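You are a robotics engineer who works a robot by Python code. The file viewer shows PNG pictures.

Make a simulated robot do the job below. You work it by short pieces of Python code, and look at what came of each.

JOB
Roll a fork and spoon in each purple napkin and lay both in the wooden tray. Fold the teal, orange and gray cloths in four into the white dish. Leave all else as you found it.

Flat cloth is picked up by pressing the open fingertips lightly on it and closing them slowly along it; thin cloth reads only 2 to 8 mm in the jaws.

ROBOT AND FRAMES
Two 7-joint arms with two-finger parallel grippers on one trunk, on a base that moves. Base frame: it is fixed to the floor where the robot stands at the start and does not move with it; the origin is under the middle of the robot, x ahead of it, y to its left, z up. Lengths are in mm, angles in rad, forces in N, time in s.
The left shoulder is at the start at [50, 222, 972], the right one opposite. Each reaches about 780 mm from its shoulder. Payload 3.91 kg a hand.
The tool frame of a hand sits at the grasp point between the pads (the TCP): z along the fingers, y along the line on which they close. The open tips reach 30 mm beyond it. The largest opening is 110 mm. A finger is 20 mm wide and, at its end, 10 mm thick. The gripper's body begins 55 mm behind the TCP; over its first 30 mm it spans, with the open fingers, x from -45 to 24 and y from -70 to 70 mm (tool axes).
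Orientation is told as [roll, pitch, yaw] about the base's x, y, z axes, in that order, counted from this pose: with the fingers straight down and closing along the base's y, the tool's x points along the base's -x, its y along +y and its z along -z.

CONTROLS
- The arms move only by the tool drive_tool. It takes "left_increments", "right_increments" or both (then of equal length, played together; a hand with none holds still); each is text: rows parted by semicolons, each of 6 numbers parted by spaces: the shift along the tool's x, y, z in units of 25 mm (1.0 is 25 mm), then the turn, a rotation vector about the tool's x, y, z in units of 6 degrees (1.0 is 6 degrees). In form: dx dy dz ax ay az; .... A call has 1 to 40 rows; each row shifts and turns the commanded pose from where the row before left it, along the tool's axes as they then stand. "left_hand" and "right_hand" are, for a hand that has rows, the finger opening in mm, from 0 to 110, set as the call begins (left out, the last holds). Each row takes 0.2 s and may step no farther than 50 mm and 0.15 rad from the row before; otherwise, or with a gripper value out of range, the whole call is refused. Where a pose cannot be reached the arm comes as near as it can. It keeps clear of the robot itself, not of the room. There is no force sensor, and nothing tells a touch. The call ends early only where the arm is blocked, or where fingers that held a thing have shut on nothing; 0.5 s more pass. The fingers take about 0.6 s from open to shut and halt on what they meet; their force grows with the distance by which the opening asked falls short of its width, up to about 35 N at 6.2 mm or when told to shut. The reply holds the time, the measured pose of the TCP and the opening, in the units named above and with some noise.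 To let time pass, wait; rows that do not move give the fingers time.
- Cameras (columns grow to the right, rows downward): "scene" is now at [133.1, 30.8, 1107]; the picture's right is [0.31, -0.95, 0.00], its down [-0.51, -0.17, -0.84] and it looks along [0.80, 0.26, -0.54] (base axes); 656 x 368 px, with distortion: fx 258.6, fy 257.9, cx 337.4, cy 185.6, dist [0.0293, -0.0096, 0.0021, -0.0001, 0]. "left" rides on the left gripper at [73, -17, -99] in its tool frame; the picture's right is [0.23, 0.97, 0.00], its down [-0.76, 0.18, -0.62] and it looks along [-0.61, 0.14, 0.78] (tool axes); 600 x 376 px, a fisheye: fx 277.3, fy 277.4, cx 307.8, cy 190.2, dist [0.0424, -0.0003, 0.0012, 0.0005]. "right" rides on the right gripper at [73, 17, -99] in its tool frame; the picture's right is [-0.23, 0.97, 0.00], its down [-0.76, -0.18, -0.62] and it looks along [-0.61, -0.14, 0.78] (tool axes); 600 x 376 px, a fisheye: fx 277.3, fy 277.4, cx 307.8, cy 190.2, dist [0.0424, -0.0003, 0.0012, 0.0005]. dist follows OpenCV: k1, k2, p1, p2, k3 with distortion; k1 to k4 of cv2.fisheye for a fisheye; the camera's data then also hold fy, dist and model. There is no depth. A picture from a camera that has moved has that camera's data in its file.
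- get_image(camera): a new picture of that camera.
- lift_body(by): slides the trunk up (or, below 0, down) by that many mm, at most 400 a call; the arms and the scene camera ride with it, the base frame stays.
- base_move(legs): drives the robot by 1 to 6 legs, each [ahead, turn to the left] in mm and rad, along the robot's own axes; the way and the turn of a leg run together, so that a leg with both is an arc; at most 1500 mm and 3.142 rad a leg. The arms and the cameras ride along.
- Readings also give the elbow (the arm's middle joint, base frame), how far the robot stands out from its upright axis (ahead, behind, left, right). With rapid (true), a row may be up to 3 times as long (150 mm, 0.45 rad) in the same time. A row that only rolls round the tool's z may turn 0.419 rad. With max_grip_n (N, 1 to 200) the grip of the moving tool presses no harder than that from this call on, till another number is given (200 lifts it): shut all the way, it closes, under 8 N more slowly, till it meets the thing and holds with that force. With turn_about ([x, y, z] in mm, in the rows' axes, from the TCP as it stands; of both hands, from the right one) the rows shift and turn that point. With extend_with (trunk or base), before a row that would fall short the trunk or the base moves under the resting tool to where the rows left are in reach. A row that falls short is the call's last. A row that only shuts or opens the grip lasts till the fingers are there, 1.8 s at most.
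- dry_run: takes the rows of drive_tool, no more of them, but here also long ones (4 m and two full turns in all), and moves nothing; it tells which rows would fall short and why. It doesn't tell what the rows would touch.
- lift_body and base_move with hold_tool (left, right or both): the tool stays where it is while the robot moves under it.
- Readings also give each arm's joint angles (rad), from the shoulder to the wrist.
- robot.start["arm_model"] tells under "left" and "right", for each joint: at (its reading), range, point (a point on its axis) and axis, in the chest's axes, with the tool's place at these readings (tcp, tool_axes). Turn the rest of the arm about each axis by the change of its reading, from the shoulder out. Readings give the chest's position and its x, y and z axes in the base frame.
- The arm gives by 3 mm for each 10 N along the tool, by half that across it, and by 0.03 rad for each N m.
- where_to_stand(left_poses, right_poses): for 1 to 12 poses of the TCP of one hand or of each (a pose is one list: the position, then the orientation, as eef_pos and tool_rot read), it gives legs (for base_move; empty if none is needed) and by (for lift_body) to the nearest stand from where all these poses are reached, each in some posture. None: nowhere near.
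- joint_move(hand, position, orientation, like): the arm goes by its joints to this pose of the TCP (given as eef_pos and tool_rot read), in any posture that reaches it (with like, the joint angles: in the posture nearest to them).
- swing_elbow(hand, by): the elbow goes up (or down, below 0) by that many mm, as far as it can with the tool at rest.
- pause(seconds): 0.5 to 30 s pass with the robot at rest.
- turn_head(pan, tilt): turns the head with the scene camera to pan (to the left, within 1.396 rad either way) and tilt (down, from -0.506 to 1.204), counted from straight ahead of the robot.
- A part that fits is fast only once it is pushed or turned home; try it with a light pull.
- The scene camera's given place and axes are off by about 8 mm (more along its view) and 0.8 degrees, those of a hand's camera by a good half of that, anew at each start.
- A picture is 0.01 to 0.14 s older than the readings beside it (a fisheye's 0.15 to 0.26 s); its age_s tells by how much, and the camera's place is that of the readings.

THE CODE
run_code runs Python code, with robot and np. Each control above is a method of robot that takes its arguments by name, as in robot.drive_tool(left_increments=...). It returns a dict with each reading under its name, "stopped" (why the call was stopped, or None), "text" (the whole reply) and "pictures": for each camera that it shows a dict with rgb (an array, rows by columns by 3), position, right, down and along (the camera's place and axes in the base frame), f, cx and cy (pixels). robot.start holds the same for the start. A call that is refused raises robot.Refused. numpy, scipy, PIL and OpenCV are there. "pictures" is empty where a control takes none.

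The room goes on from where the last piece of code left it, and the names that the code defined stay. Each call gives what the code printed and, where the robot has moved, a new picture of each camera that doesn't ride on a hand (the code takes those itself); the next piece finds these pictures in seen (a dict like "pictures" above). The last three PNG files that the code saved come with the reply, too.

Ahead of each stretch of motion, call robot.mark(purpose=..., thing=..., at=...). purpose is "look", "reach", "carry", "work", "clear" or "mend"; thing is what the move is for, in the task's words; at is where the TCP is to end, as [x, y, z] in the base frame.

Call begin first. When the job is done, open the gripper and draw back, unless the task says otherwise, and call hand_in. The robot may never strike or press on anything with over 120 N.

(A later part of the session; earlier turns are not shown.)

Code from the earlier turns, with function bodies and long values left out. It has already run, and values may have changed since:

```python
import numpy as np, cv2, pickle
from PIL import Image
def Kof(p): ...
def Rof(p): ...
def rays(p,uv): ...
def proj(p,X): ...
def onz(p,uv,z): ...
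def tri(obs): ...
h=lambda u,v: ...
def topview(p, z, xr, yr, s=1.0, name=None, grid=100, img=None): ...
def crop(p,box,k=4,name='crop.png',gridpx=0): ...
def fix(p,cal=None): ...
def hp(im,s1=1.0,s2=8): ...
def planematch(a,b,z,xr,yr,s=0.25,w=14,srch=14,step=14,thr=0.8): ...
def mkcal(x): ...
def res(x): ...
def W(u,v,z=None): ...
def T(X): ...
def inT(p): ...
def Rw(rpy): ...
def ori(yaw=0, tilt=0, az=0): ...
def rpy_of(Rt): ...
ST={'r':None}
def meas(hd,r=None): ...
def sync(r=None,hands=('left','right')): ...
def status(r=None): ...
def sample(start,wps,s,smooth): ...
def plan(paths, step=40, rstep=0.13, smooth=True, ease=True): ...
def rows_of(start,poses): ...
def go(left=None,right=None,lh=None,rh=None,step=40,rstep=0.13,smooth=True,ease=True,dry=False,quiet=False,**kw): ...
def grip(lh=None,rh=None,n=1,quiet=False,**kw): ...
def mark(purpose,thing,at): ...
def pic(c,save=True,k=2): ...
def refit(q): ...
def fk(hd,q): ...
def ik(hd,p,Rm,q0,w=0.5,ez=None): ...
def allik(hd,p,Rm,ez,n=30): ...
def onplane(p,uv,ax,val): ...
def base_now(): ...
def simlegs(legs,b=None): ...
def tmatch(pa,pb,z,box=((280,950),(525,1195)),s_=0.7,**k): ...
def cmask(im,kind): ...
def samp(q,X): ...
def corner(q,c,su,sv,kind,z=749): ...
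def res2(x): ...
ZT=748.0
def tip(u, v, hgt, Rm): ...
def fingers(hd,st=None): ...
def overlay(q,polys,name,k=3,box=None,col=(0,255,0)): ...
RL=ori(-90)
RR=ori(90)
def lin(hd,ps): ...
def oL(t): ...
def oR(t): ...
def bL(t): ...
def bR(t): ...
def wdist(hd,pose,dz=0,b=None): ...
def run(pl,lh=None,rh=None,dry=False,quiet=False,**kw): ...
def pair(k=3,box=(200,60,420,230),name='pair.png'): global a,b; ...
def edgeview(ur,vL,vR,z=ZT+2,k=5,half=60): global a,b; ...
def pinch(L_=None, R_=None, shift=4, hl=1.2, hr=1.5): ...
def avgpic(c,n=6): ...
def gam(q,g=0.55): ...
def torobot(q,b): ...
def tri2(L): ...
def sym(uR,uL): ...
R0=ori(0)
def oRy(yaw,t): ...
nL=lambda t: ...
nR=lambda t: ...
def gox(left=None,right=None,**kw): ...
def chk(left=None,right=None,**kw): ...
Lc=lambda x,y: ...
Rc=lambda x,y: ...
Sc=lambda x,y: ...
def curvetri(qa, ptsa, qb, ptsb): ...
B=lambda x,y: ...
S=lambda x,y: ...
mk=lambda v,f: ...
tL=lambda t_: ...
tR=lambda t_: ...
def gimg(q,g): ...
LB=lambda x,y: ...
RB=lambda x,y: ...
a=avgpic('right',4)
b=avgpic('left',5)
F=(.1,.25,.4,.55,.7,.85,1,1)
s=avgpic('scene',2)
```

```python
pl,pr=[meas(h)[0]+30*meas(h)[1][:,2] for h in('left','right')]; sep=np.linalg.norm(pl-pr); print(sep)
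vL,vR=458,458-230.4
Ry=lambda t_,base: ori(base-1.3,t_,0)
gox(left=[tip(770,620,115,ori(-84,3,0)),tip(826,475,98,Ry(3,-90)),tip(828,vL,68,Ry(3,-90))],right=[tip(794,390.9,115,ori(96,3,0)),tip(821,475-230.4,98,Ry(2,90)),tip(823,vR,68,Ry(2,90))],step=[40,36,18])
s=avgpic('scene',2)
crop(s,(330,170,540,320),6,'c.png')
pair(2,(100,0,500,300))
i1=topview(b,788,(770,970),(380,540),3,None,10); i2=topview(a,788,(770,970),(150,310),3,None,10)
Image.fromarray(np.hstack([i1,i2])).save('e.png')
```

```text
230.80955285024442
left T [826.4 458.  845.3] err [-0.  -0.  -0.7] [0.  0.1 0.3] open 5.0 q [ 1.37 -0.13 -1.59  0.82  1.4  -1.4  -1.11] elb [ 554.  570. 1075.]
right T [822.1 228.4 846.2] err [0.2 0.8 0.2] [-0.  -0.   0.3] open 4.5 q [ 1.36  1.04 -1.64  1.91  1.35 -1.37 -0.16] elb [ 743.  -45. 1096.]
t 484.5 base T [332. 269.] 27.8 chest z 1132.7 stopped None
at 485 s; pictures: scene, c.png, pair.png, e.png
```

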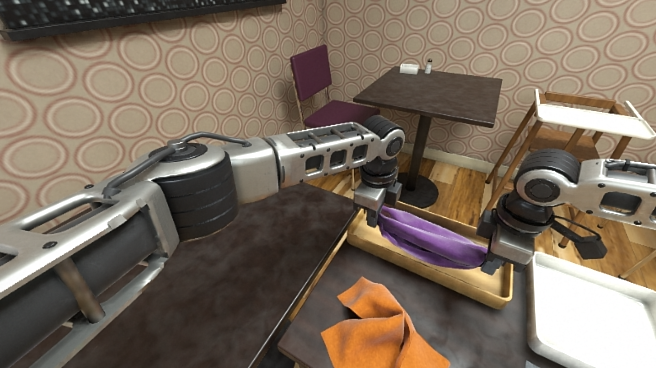

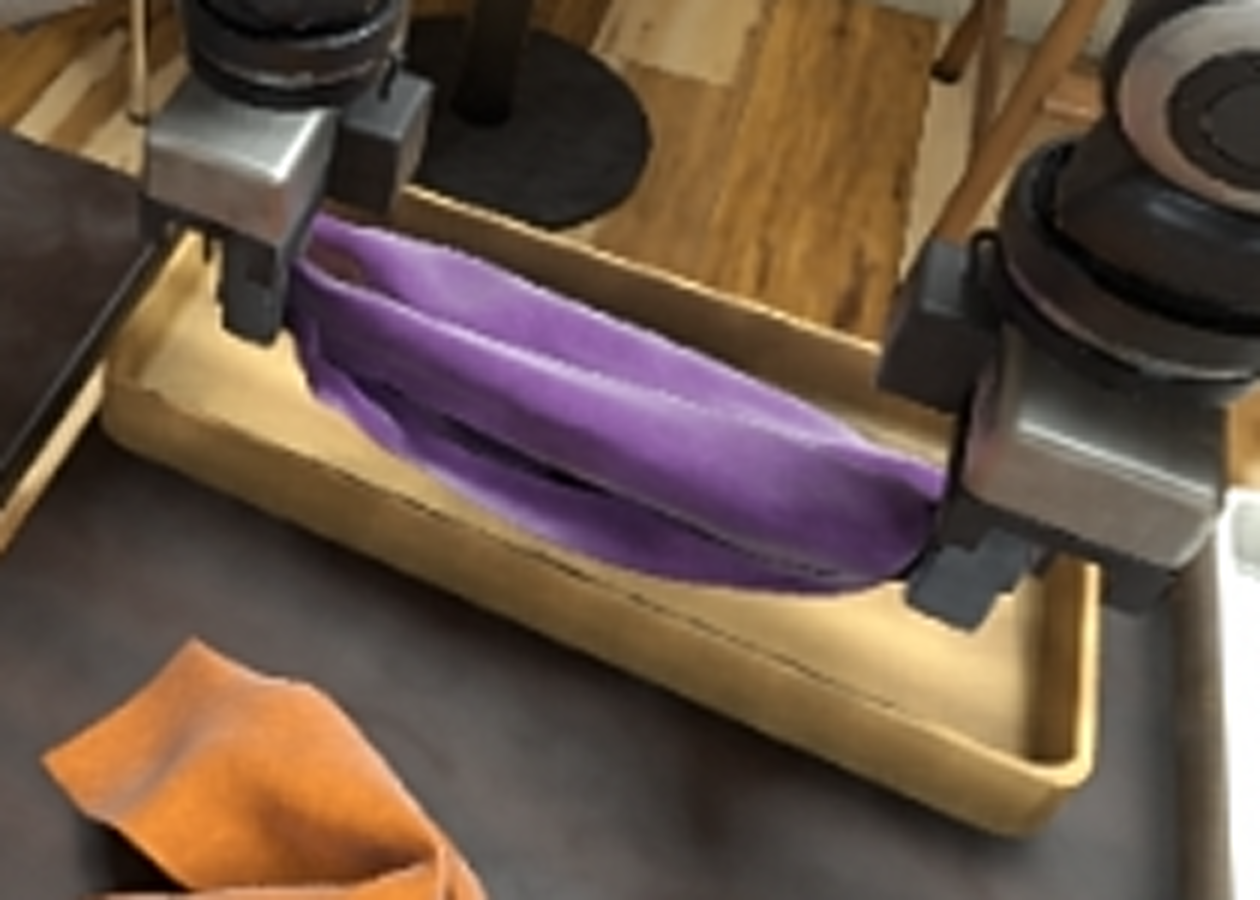

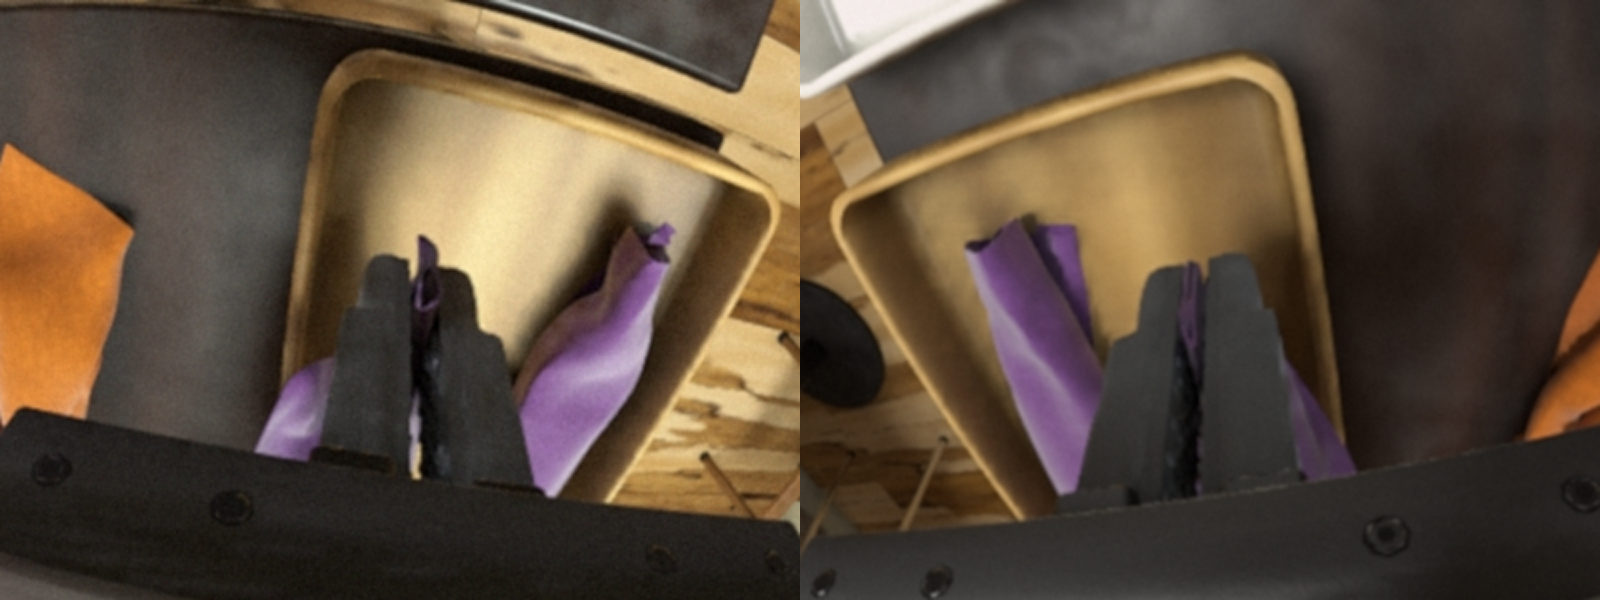

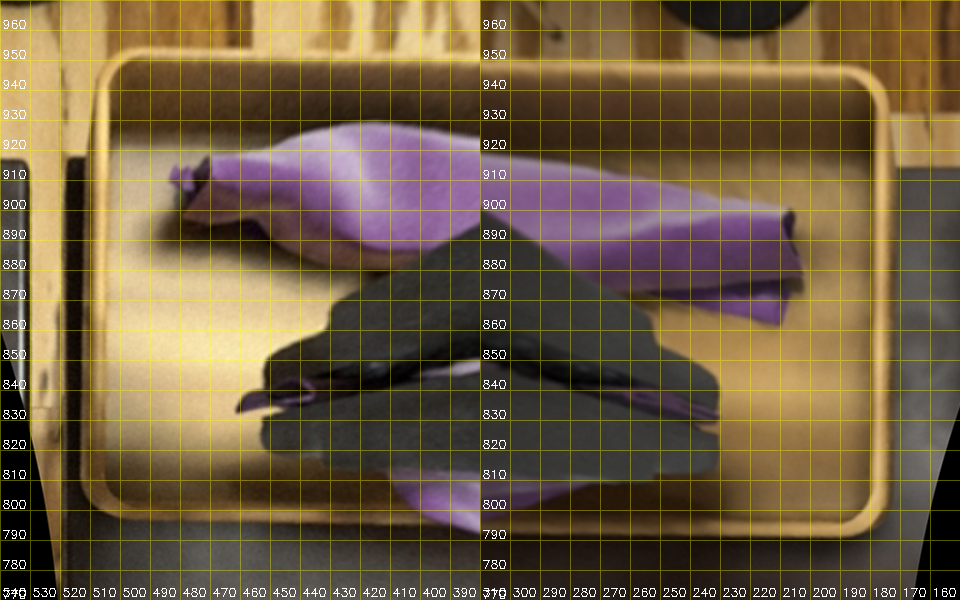

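```python
gox(left=[tip(828,vL,30,Ry(3,-90)),tip(830,vL,14,Ry(3,-90))],right=[tip(823,vR+0.8,30,Ry(2,90)),tip(825,vR+0.8,14,Ry(2,90))],step=[16,8])
pair(2,(100,0,500,300),'p0.png')
mark('clear','napkin roll 1',tip(790,490,110,RL)[0])
run({'left':[tip(u,vL,h,Ry(3,-90)) for u,h in((832,14),(834,14.5),(834,15))],'right':[tip(u,vR+0.8,h,Ry(2,90)) for u,h in((827,14),(829,14.5),(829,15))]},lh=22,rh=22,quiet=True)
gox(left=[tip(833,vL+6,62,Ry(3,-90)),tip(800,vL+30,115,Ry(3,-90))],right=[tip(829,vR-6,62,Ry(2,90)),tip(815,vR-5,115,Ry(2,90))],step=[18,35])
s=avgpic('scene',3); a=avgpic('right',4); b=avgpic('left',5)
crop(s,(335,180,525,320),7,'c.png')
Image.fromarray(np.hstack([cv2.resize(gimg(b,0.7)[60:260,250:450],None,fx=4,fy=4,interpolation=cv2.INTER_CUBIC),cv2.resize(gimg(a,0.7)[60:260,170:370],None,fx=4,fy=4,interpolation=cv2.INTER_CUBIC)])).save('pair.png')
```

```text
left T [828.1 458.6 791.7] err [-0.3  0.6 -0.3] [ 0.1  0.  -0.1] open 5.0 q [ 1.27 -0.2  -1.61  0.67  1.35 -1.31 -1.19] elb [ 552.  550. 1048.]
right T [824.  229.2 792.4] err [0.  0.8 0.4] [-0.2 -0.   0.2] open 4.5 q [ 1.25  0.99 -1.67  1.82  1.26 -1.26 -0.17] elb [ 744.  -34. 1075.]
t 486.1 base T [332. 269.] 27.8 chest z 1132.7 stopped None
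left T [798.  488.4 892.9] err [-0.5  0.4 -0.1] [ 0.1 -0.1 -0.1] open 21.9 q [ 1.45  0.06 -1.55  1.12  1.43 -1.48 -1.02] elb [ 535.  626. 1097.]
right T [814.1 222.5 894. ] err [ 0.1 -0.1  1. ] [-0.  -0.   0.2] open 21.4 q [ 1.44  1.09 -1.58  1.99  1.43 -1.48 -0.15] elb [ 738.  -56. 1112.]
t 488.5 base T [332. 269.] 27.8 chest z 1132.8 stopped None
at 488 s; pictures: scene, p0.png, c.png, pair.png
```

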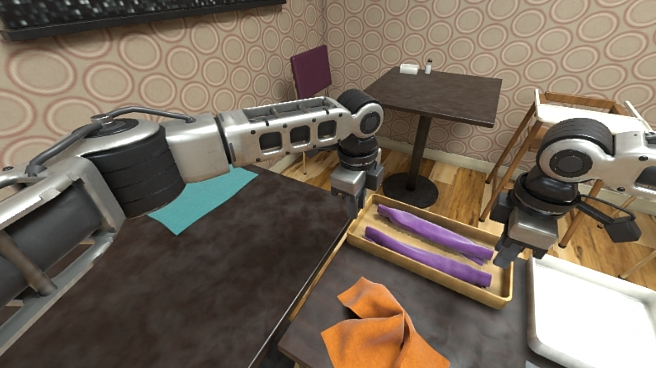

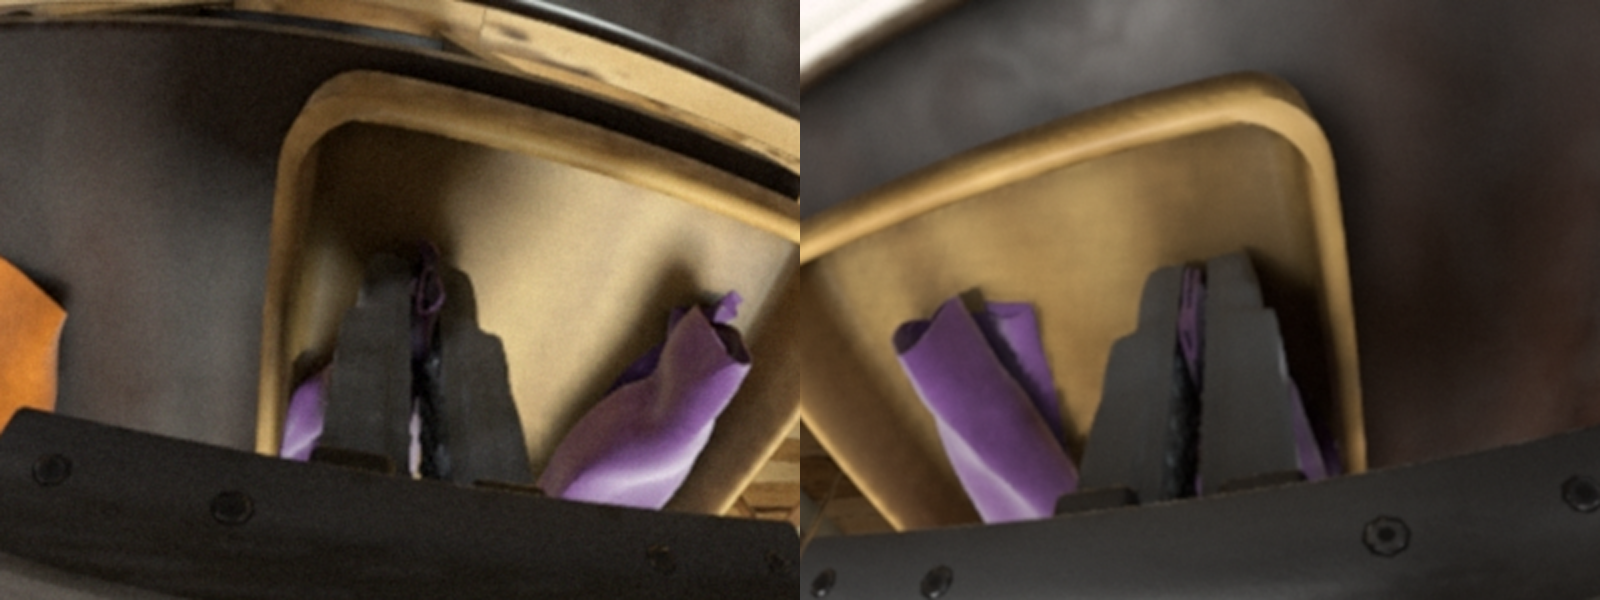

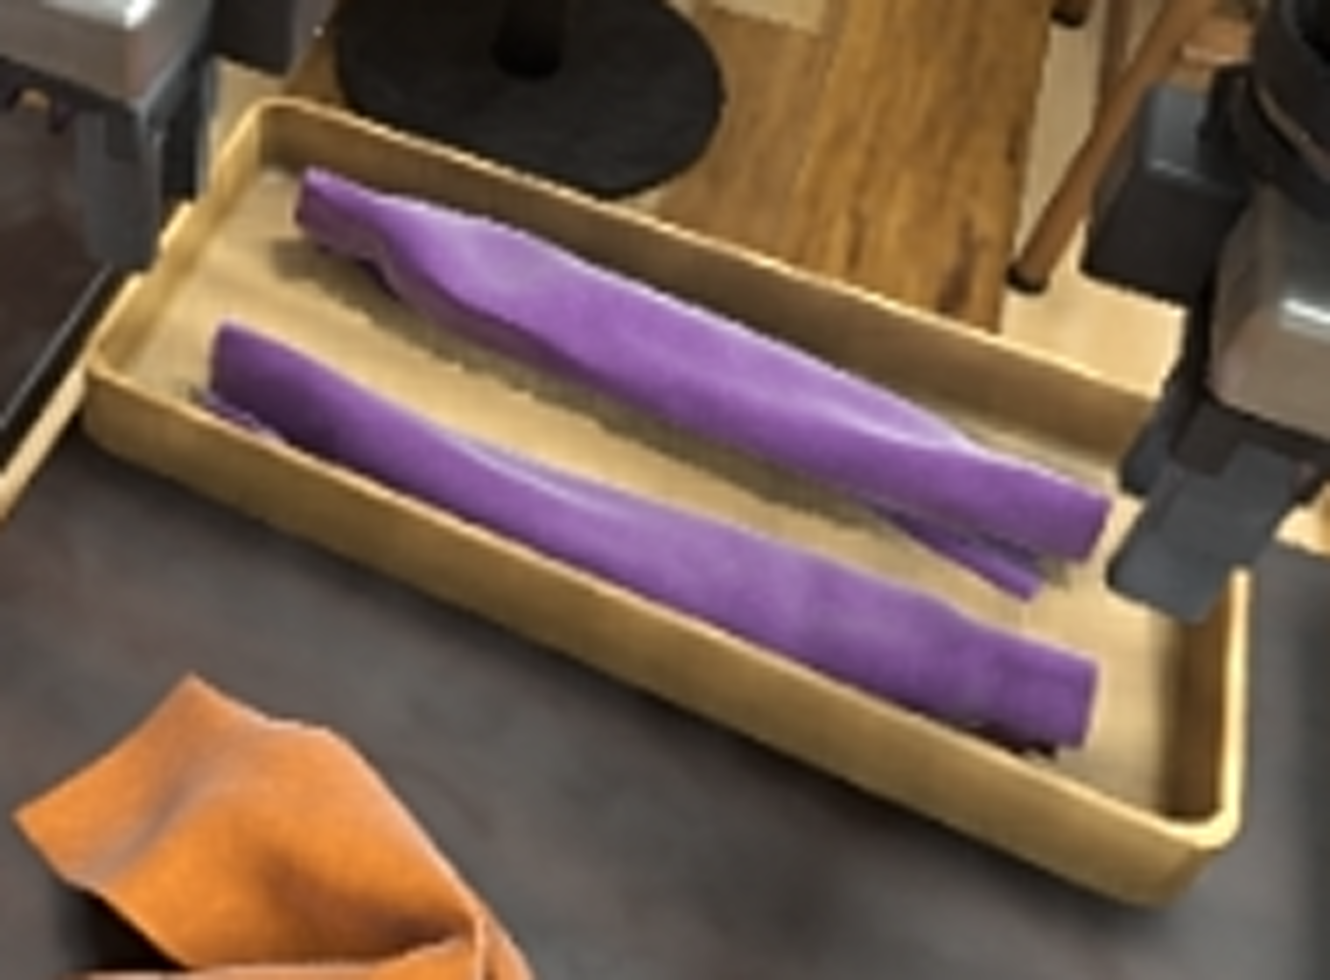

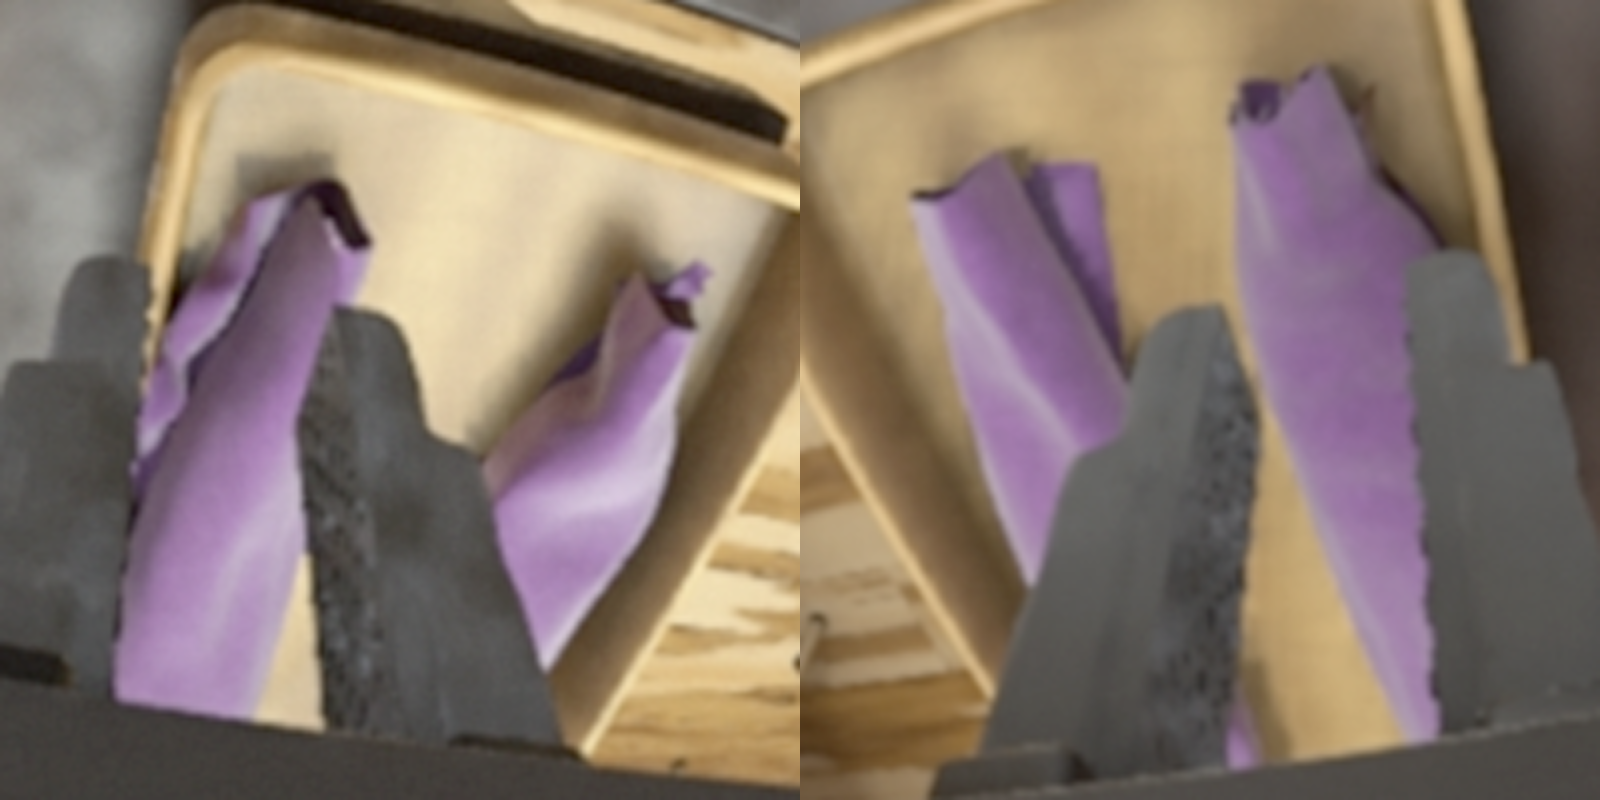

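```python
R180=ori(180)
mark('reach','teal cloth: near right corner',tip(645,903,1.2,R0)[0])
gox(left=[tip(730,700,120,ori(-50)),tip(645,900,105,ori(0))],right=[tip(770,320,150,ori(120)),tip(690,420,170,ori(165))],step=45,rstep=0.145,lh=26,rh=26,quiet=True)
r=robot.lift_body(by=-50); sync(r); status()
s=avgpic('scene',3); b=avgpic('left',3)
topview(s,ZT+1,(560,980),(820,1240),2,'top.png',50)
topview(b,ZT+1,(590,710),(850,970),6,'e.png',10)
```

```text
right err [-1.1  0.4  0.5]
left T [644.1 899.9 832.9] err [0. 0. 0.] [0. 0. 0.] open 25.9 q [ 1.43  0.72 -1.49  0.78  1.51 -1.48 -0.44] elb [ 394.  760. 1050.]
right T [689.3 419.6 898.6] err [0. 0. 0.] [0. 0. 0.] open 25.4 q [ 1.57  0.39 -1.55  1.85  1.58 -1.59 -0.93] elb [ 777.  145. 1083.]
t 492.7 base T [332. 269.] 27.8 chest z 1082.5 stopped None
at 493 s; pictures: scene, top.png, e.png
```

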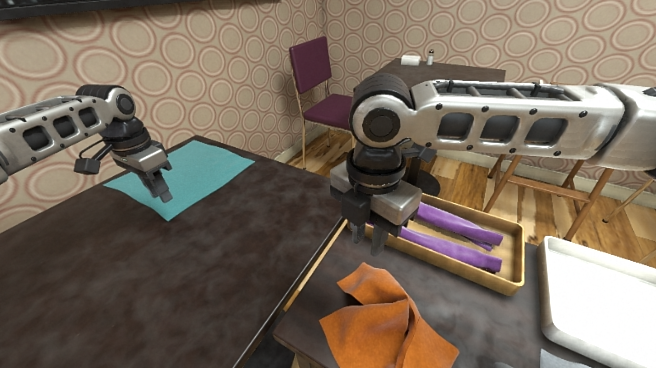

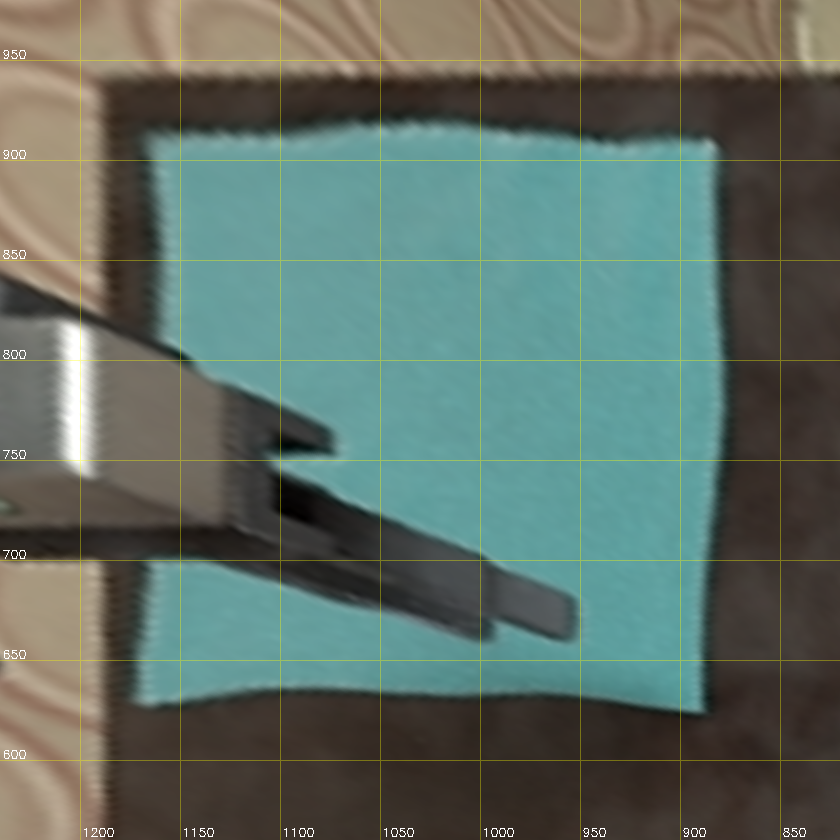

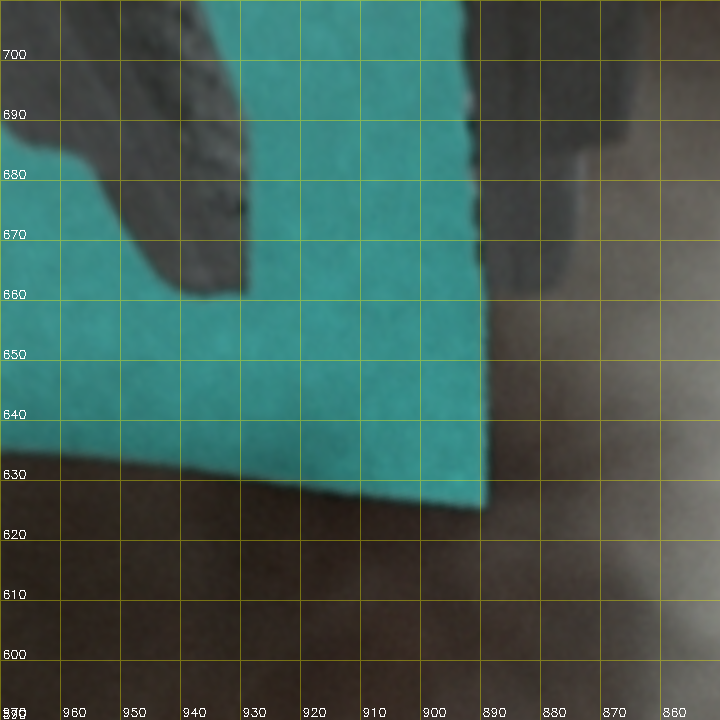

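```python
gox(left=[tip(646,907,18,R0)],step=20,quiet=True)
pinch(L_=(646,907,R0,(0,1)))
b=pic('left',save=False); crop(b,(200,40,420,230),4,'c.png')
```

```text
left err [0.5 0.1 1.8]
left T [647.1 910.  781. ] err [ 1.1 -1.   1.8] [-0.3 -0.4 -0. ] open 0.0 q [ 1.33  0.62 -1.46  0.55  1.5  -1.39 -0.57] elb [ 418.  742. 1024.]
right T [689.2 419.3 898.4] err [-0.1 -0.3 -0.2] [0. 0. 0.] open 25.4 q [ 1.57  0.39 -1.55  1.85  1.58 -1.59 -0.93] elb [ 777.  145. 1083.]
t 497.0 base T [332. 269.] 27.8 chest z 1082.6 stopped None
at 497 s; pictures: scene, c.png
```

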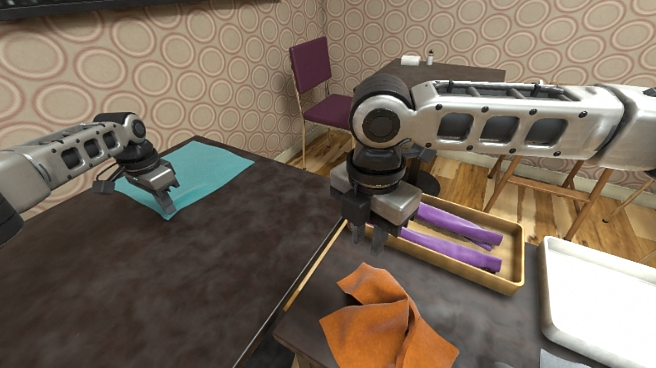

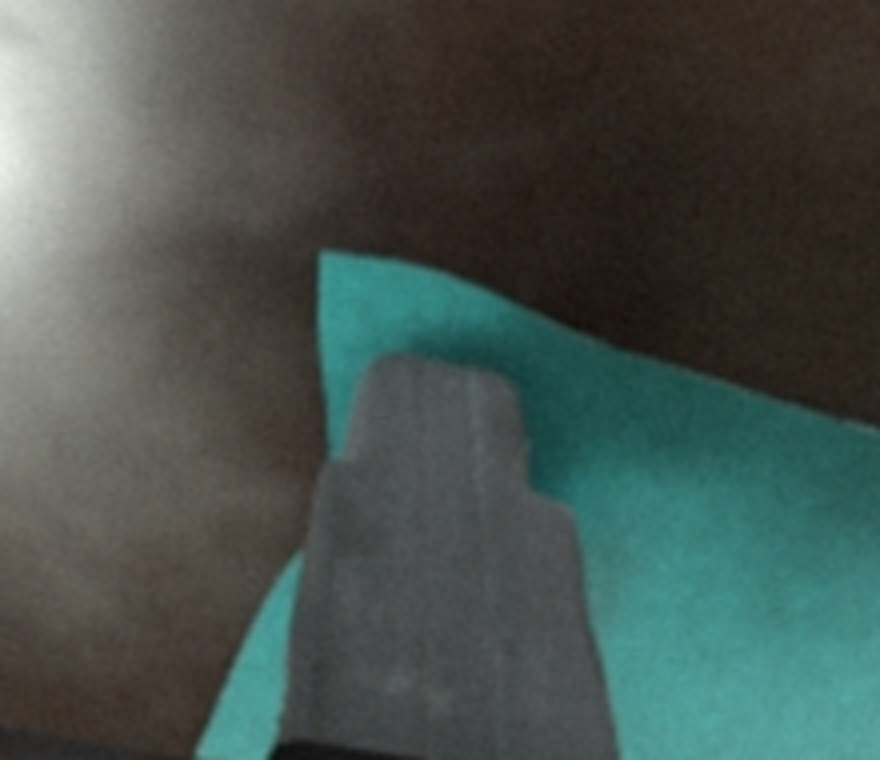

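```python
s=avgpic('scene',3); b=avgpic('left',4)
crop(s,(130,170,230,230),12,'c.png')
topview(b,ZT+2,(590,730),(850,990),5,'e.png',10)
```

```text
at 497 s; pictures: c.png, e.png
```

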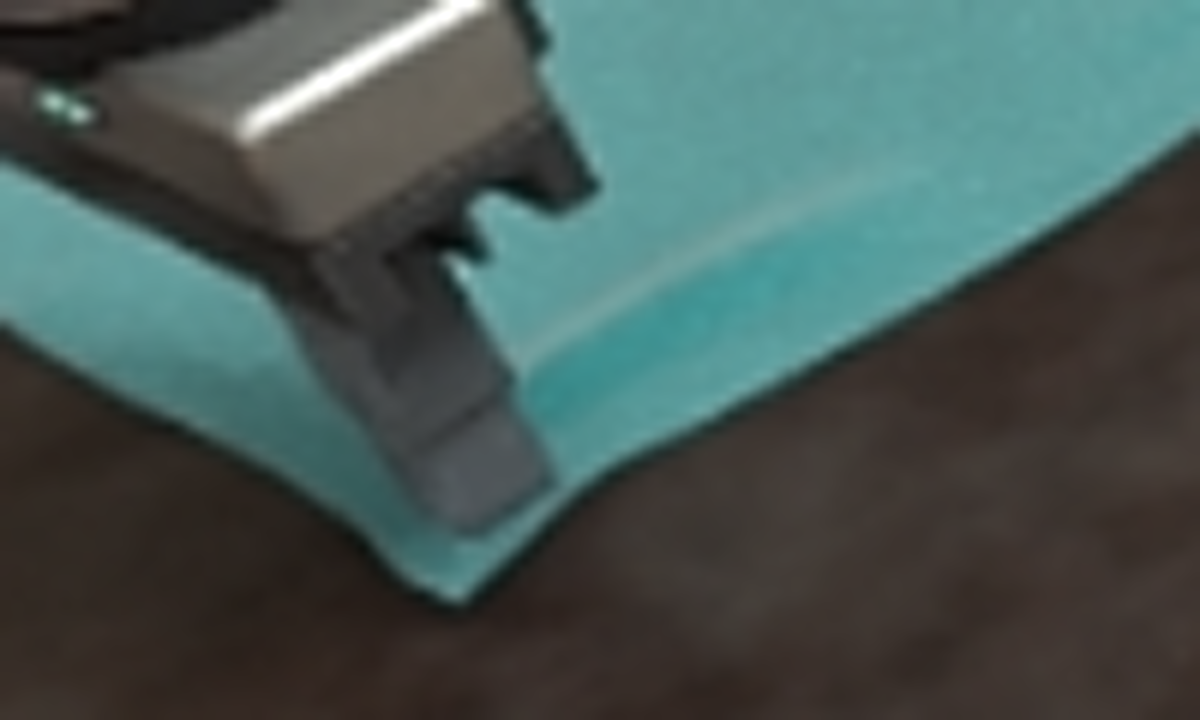

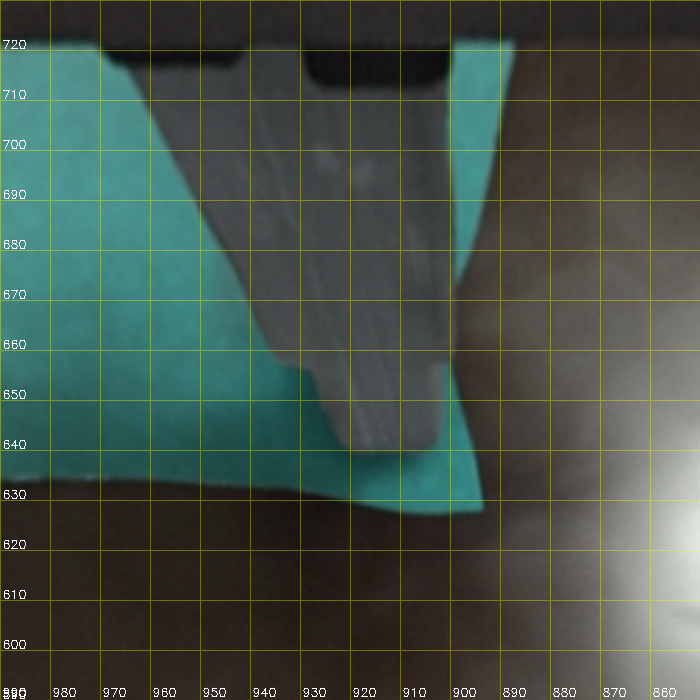

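```python
mark('mend','teal cloth: near right corner',tip(647,913,1.2,R0)[0])
go(left=[tip(646,911,9,R0)],step=10,quiet=True)
run({'left':[tip(646,912,9,R0),tip(646,912,9,R0)]},lh=36,quiet=True)
b=avgpic('left',3); topview(b,ZT+2,(590,730),(850,990),5,'e.png',10)
```

```text
left err [ 0.6 -0.1 -1.1]
at 498 s; pictures: scene, e.png
```

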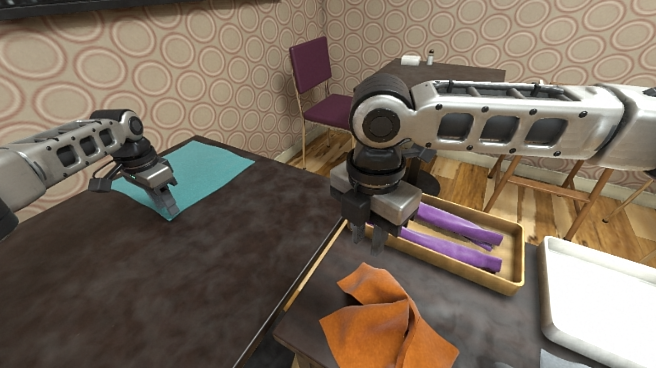

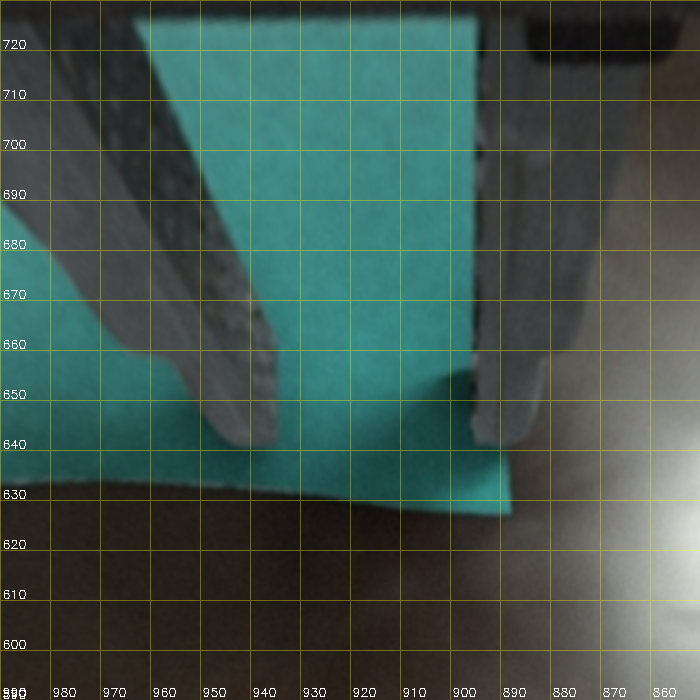

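```python
def pinch(L_=None,R_=None,shift=4,hl=1.2,hr=1.5,z0=0,nz=3):
    d={k:(x,hh+z0) for k,x,hh in(('left',L_,hl),('right',R_,hr)) if x}
    gox(**{k:[tip(x[0],x[1],hh+6,x[2]),tip(x[0],x[1],hh,x[2])] for k,(x,hh) in d.items()},step=[16,6],quiet=True)
    run({k:[tip(x[0]+x[3][0]*shift*f,x[1]+x[3][1]*shift*f,hh,x[2]) for f in(0.1,.4,.7,1)+(1,)*nz] for k,(x,hh) in d.items()},lh=0,rh=0,max_grip_n=7)
pinch(L_=(646,912,R0,(0,1)),hl=0.8,shift=3)
b=pic('left',save=False); crop(b,(200,40,420,230),4,'c.png')
```

```text
left err [-0.   0.   2.1]
left T [647.1 913.8 780.9] err [ 1.1 -1.2  2.1] [-0.2 -0.4 -0.1] open 2.7 q [ 1.33  0.6  -1.45  0.5   1.5  -1.39 -0.6 ] elb [ 423.  740. 1024.]
right T [689.1 419.3 898.5] err [-0.2 -0.4 -0.1] [0. 0. 0.] open 25.4 q [ 1.57  0.39 -1.55  1.85  1.58 -1.59 -0.93] elb [ 777.  145. 1083.]
t 502.6 base T [332. 269.] 27.8 chest z 1082.6 stopped None
at 503 s; pictures: scene, c.png
```

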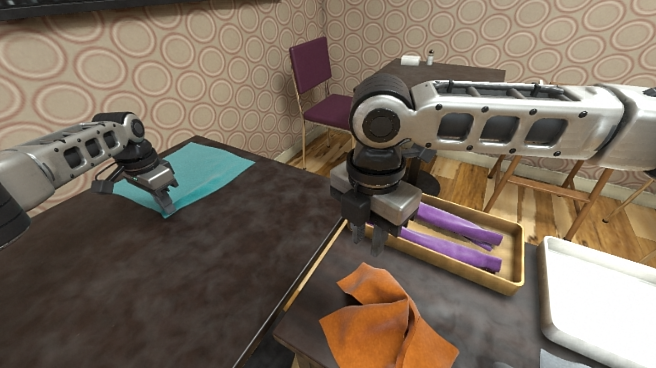

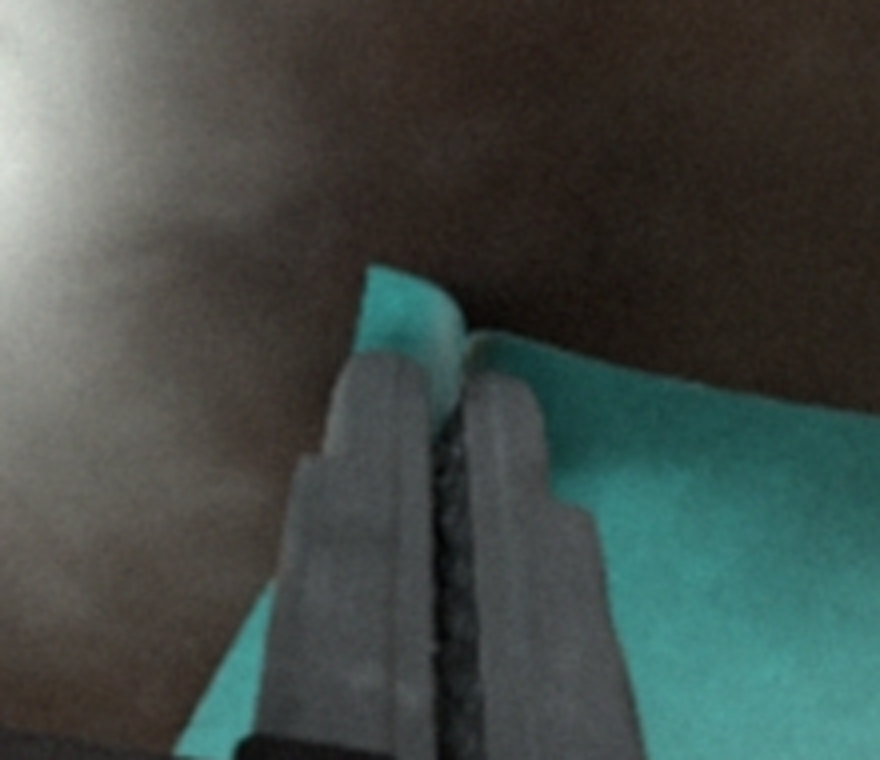

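```python
mark('carry','teal cloth: draw it near',tip(450,675,15,R0)[0])
gox(left=[tip(638,905,14,R0),tip(540,790,18,R0),tip(450,675,15,R0)],step=[12,32,32],lh=0,max_grip_n=15)
s=avgpic('scene',3)
topview(s,ZT+1,(380,880),(540,1060),2,'top.png',50)
```

```text
left T [450.  675.7 792.1] err [ 0.   0.7 -0.9] [-0.2 -0.4 -0.1] open 2.6 q [ 1.14  1.42 -1.53  2.3   1.26 -1.32  0.42] elb [ 187.  773. 1057.]
right T [689.3 419.6 898.3] err [ 0.   0.  -0.3] [-0.1  0.   0. ] open 25.4 q [ 1.57  0.39 -1.55  1.85  1.57 -1.59 -0.93] elb [ 777.  145. 1083.]
t 505.6 base T [332. 269.] 27.8 chest z 1083.1 stopped None
at 506 s; pictures: scene, top.png
```

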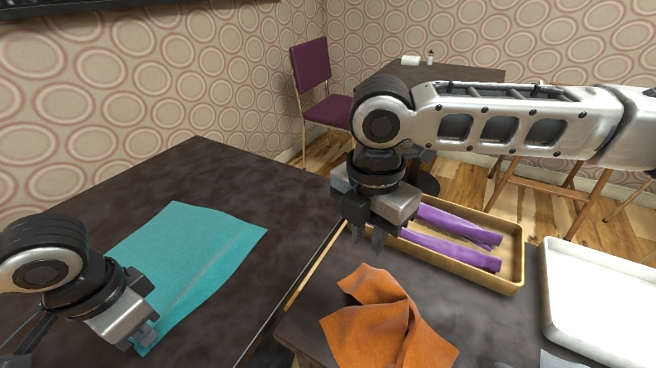

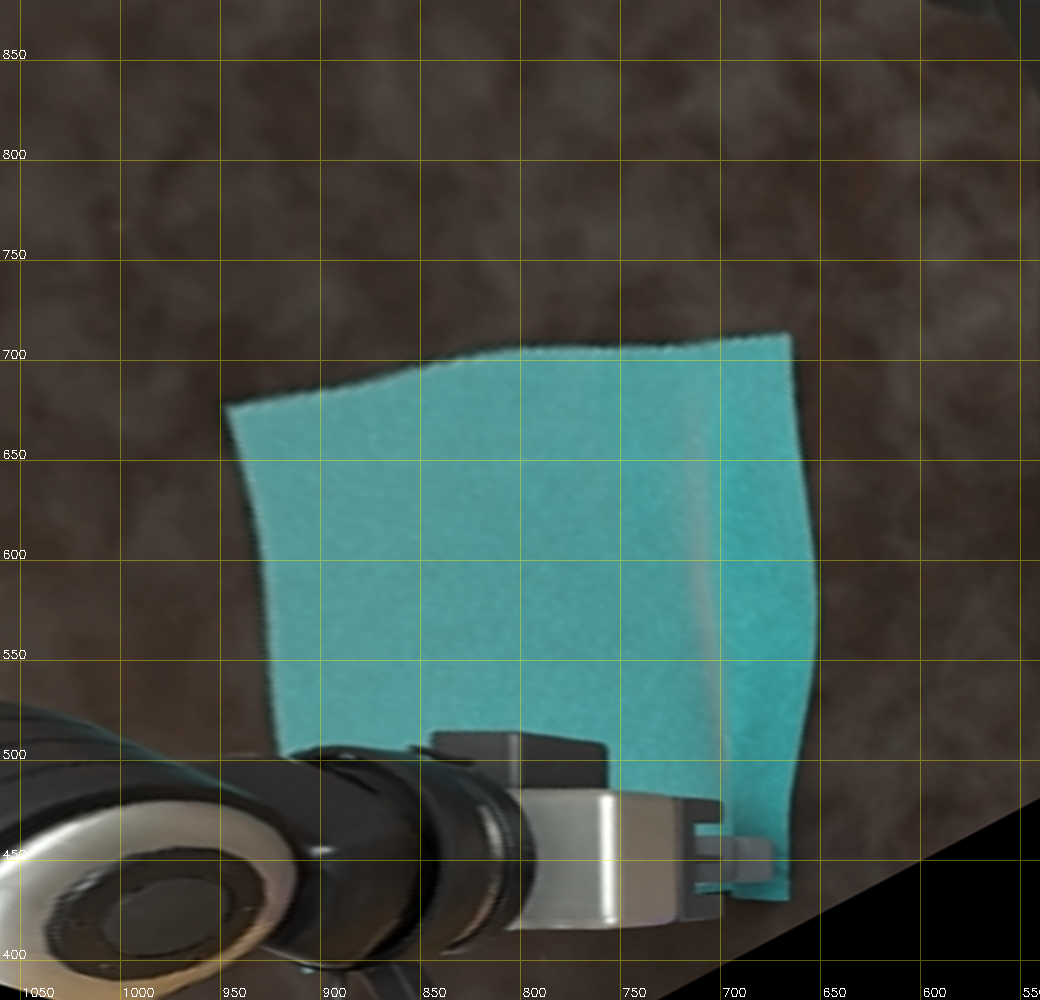

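```python
mark('reach','teal cloth: second corner',tip(693,689,1,R180)[0])
r=robot.base_move(legs=[[0,np.radians(55)-base_now()[2]]],hold_tool='left'); sync(r); status()
gox(right=[tip(660,650,90,ori(184)),tip(693,688,35,R180)],step=[35,25],rh=36)
s=avgpic('scene',3); a=avgpic('right',3)
topview(s,ZT+1,(380,880),(540,1060),2,'top.png',50)
topview(a,ZT+1,(630,750),(630,750),6,'e.png',10)
```

```text
left T [452.3 674.4 792.3] err [0. 0. 0.] [0. 0. 0.] open 2.6 q [ 1.3   0.7  -1.58  1.9   1.31 -1.46  0.25] elb [ 171.  728. 1018.]
right T [582.4 564.4 898.6] err [0. 0. 0.] [0. 0. 0.] open 25.4 q [ 1.56  0.39 -1.55  1.85  1.57 -1.6  -0.94] elb [ 785.  359. 1082.]
t 510.3 base T [334.  267.9] 55.1 chest z 1083.7 stopped None
left T [452.2 674.3 792.3] err [-0.1 -0.1  0. ] [0. 0. 0.] open 2.6 q [ 1.3   0.7  -1.58  1.9   1.31 -1.46  0.25] elb [ 171.  728. 1018.]
right T [692.5 687.7 812.9] err [-0.5 -0.3 -0.1] [-0.2  0.1 -0.2] open 35.5 q [ 1.43  0.17 -1.6   1.    1.48 -1.45 -1.34] elb [ 737.  406. 1041.]
t 512.3 base T [334.  267.9] 55.1 chest z 1083.9 stopped None
at 512 s; pictures: scene, top.png, e.png
```

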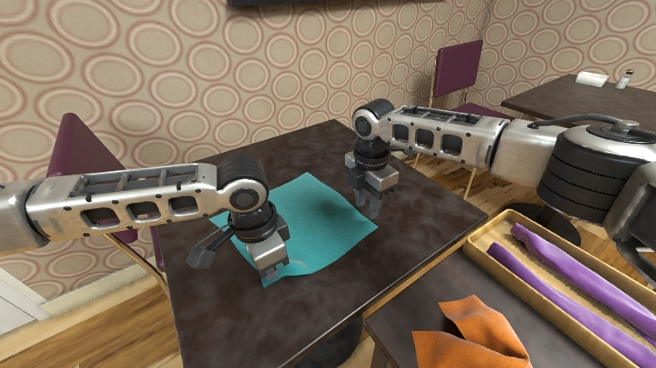

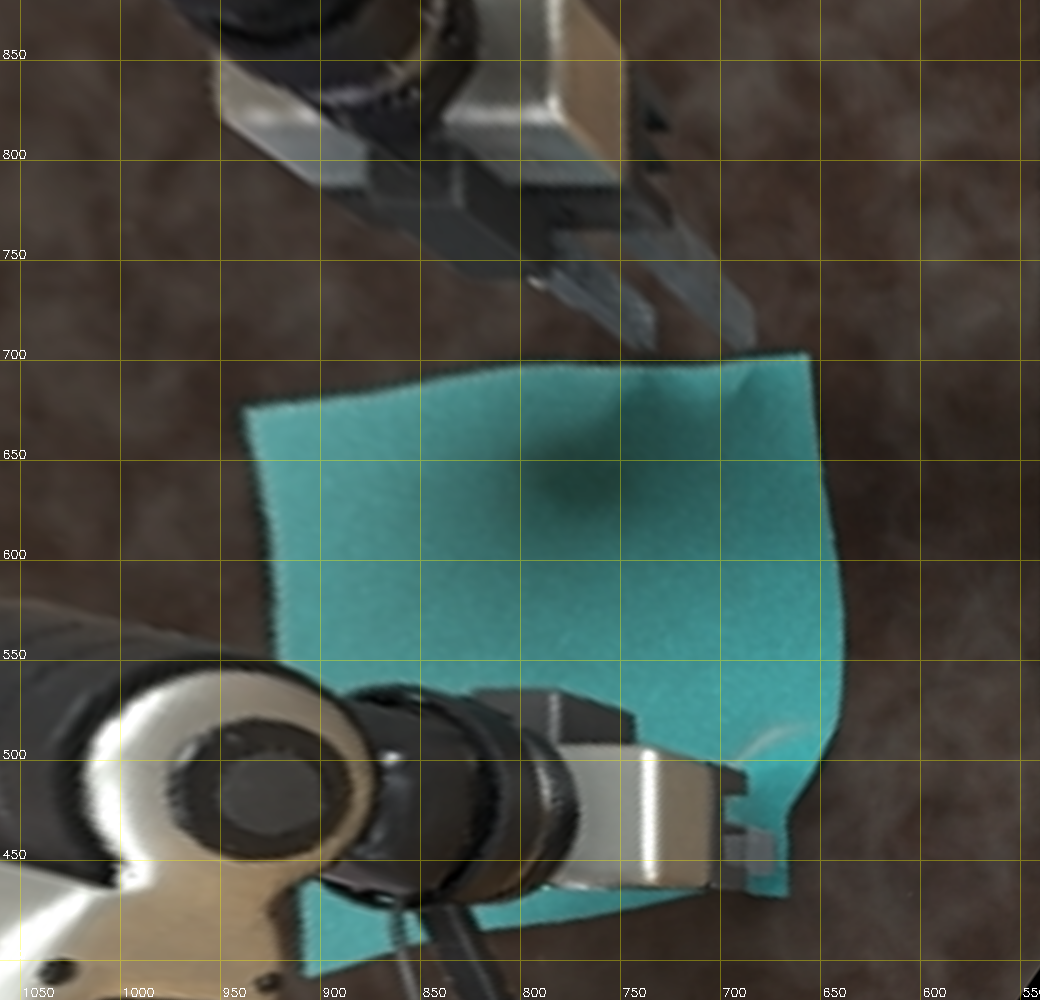

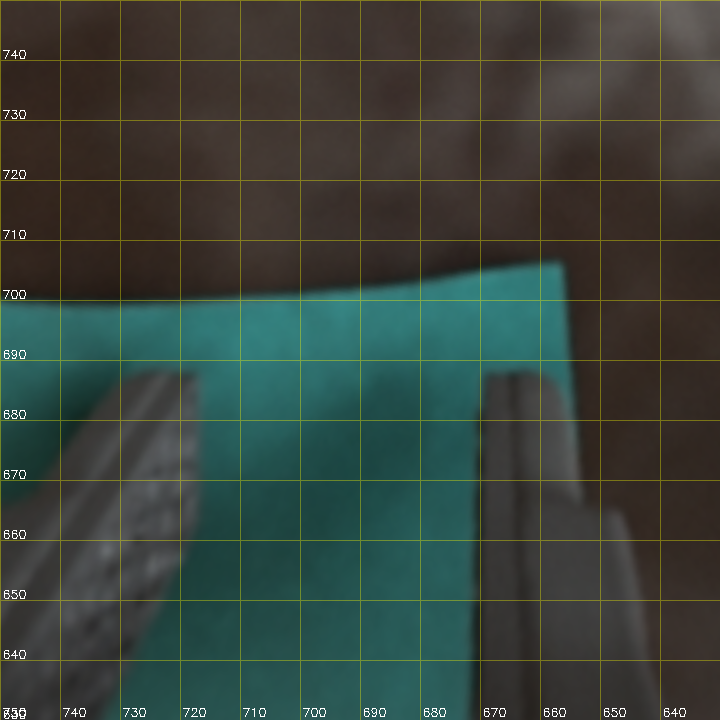

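```python
Rq=ori(184)
pinch(R_=(683.5,678.5,Rq,(-0.07,1)),hr=1.1,shift=3)
pair(2,(100,0,500,300))
```

```text
right err [-0.3  0.1  2.5]
left T [452.1 674.  792.6] err [-0.2 -0.5  0.3] [0. 0. 0.] open 2.6 q [ 1.3   0.7  -1.58  1.9   1.31 -1.46  0.25] elb [ 171.  728. 1018.]
right T [683.2 680.6 781.7] err [-0.1 -0.9  2.6] [0.1 0.1 0.2] open 2.7 q [ 1.37  0.17 -1.62  1.03  1.44 -1.4  -1.39] elb [ 737.  402. 1023.]
t 517.0 base T [334.  267.9] 55.1 chest z 1083.9 stopped None
at 517 s; pictures: scene, pair.png
```

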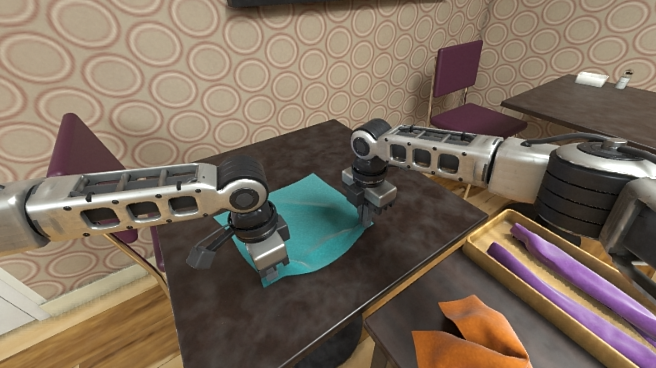

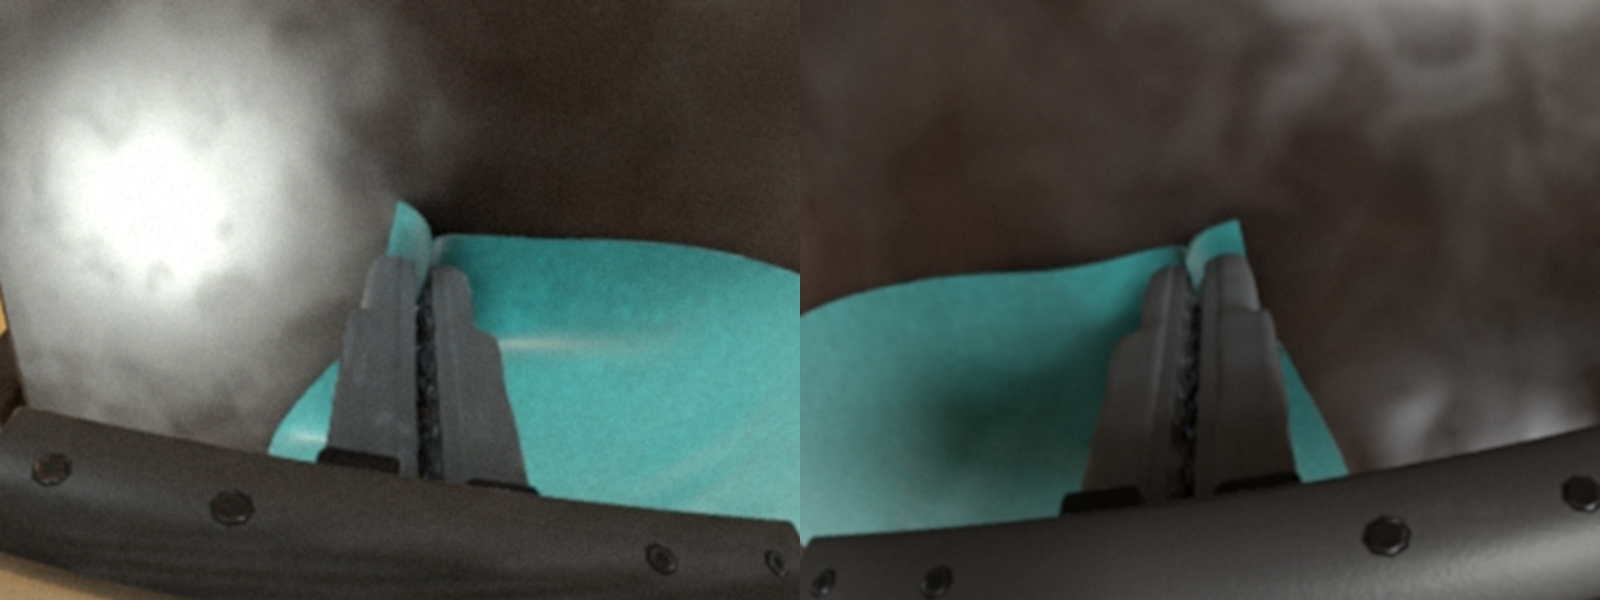

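```python
fL=lambda t_: ori(0,abs(t_),90 if t_>=0 else -90); fR=lambda t_: ori(180,abs(t_),90 if t_>=0 else -90)
Lp=[tip(445,680,45,fL(3)),tip(410,680,160,fL(12)),tip(374,630,255,fL(18)),tip(370,575,262,fL(18))]
Rp=[tip(682,683,45,fR(3)),tip(652,680,160,fR(12)),tip(617,630,255,fR(18)),tip(613,575,262,fR(18))]
mark('work','teal cloth: first fold',Lp[-1][0])
gox(left=Lp,right=Rp,step=[20,35,35,22],lh=0,rh=0,max_grip_n=15)
s=avgpic('scene',3)
crop(s,(170,100,420,340),4,'c.png',20)
pair(2,(100,0,500,300))
```

```text
left T [ 368.8  565.2 1038.6] err [-1.2 -0.5  0.1] [ 0.1 -0.  -0.2] open 2.6 q [ 2.14  0.68 -1.46  2.43  1.99 -1.76  0.79] elb [ 157.  704. 1217.]
right T [ 612.9  564.8 1038.4] err [-0.1 -1.  -0.1] [-0.1  0.1 -0.2] open 2.6 q [ 1.78  0.57 -1.33  1.97  1.64 -1.61 -0.75] elb [ 808.  308. 1143.]
t 520.0 base T [334.  267.9] 55.1 chest z 1084.3 stopped None
at 521 s; pictures: scene, c.png, pair.png
```

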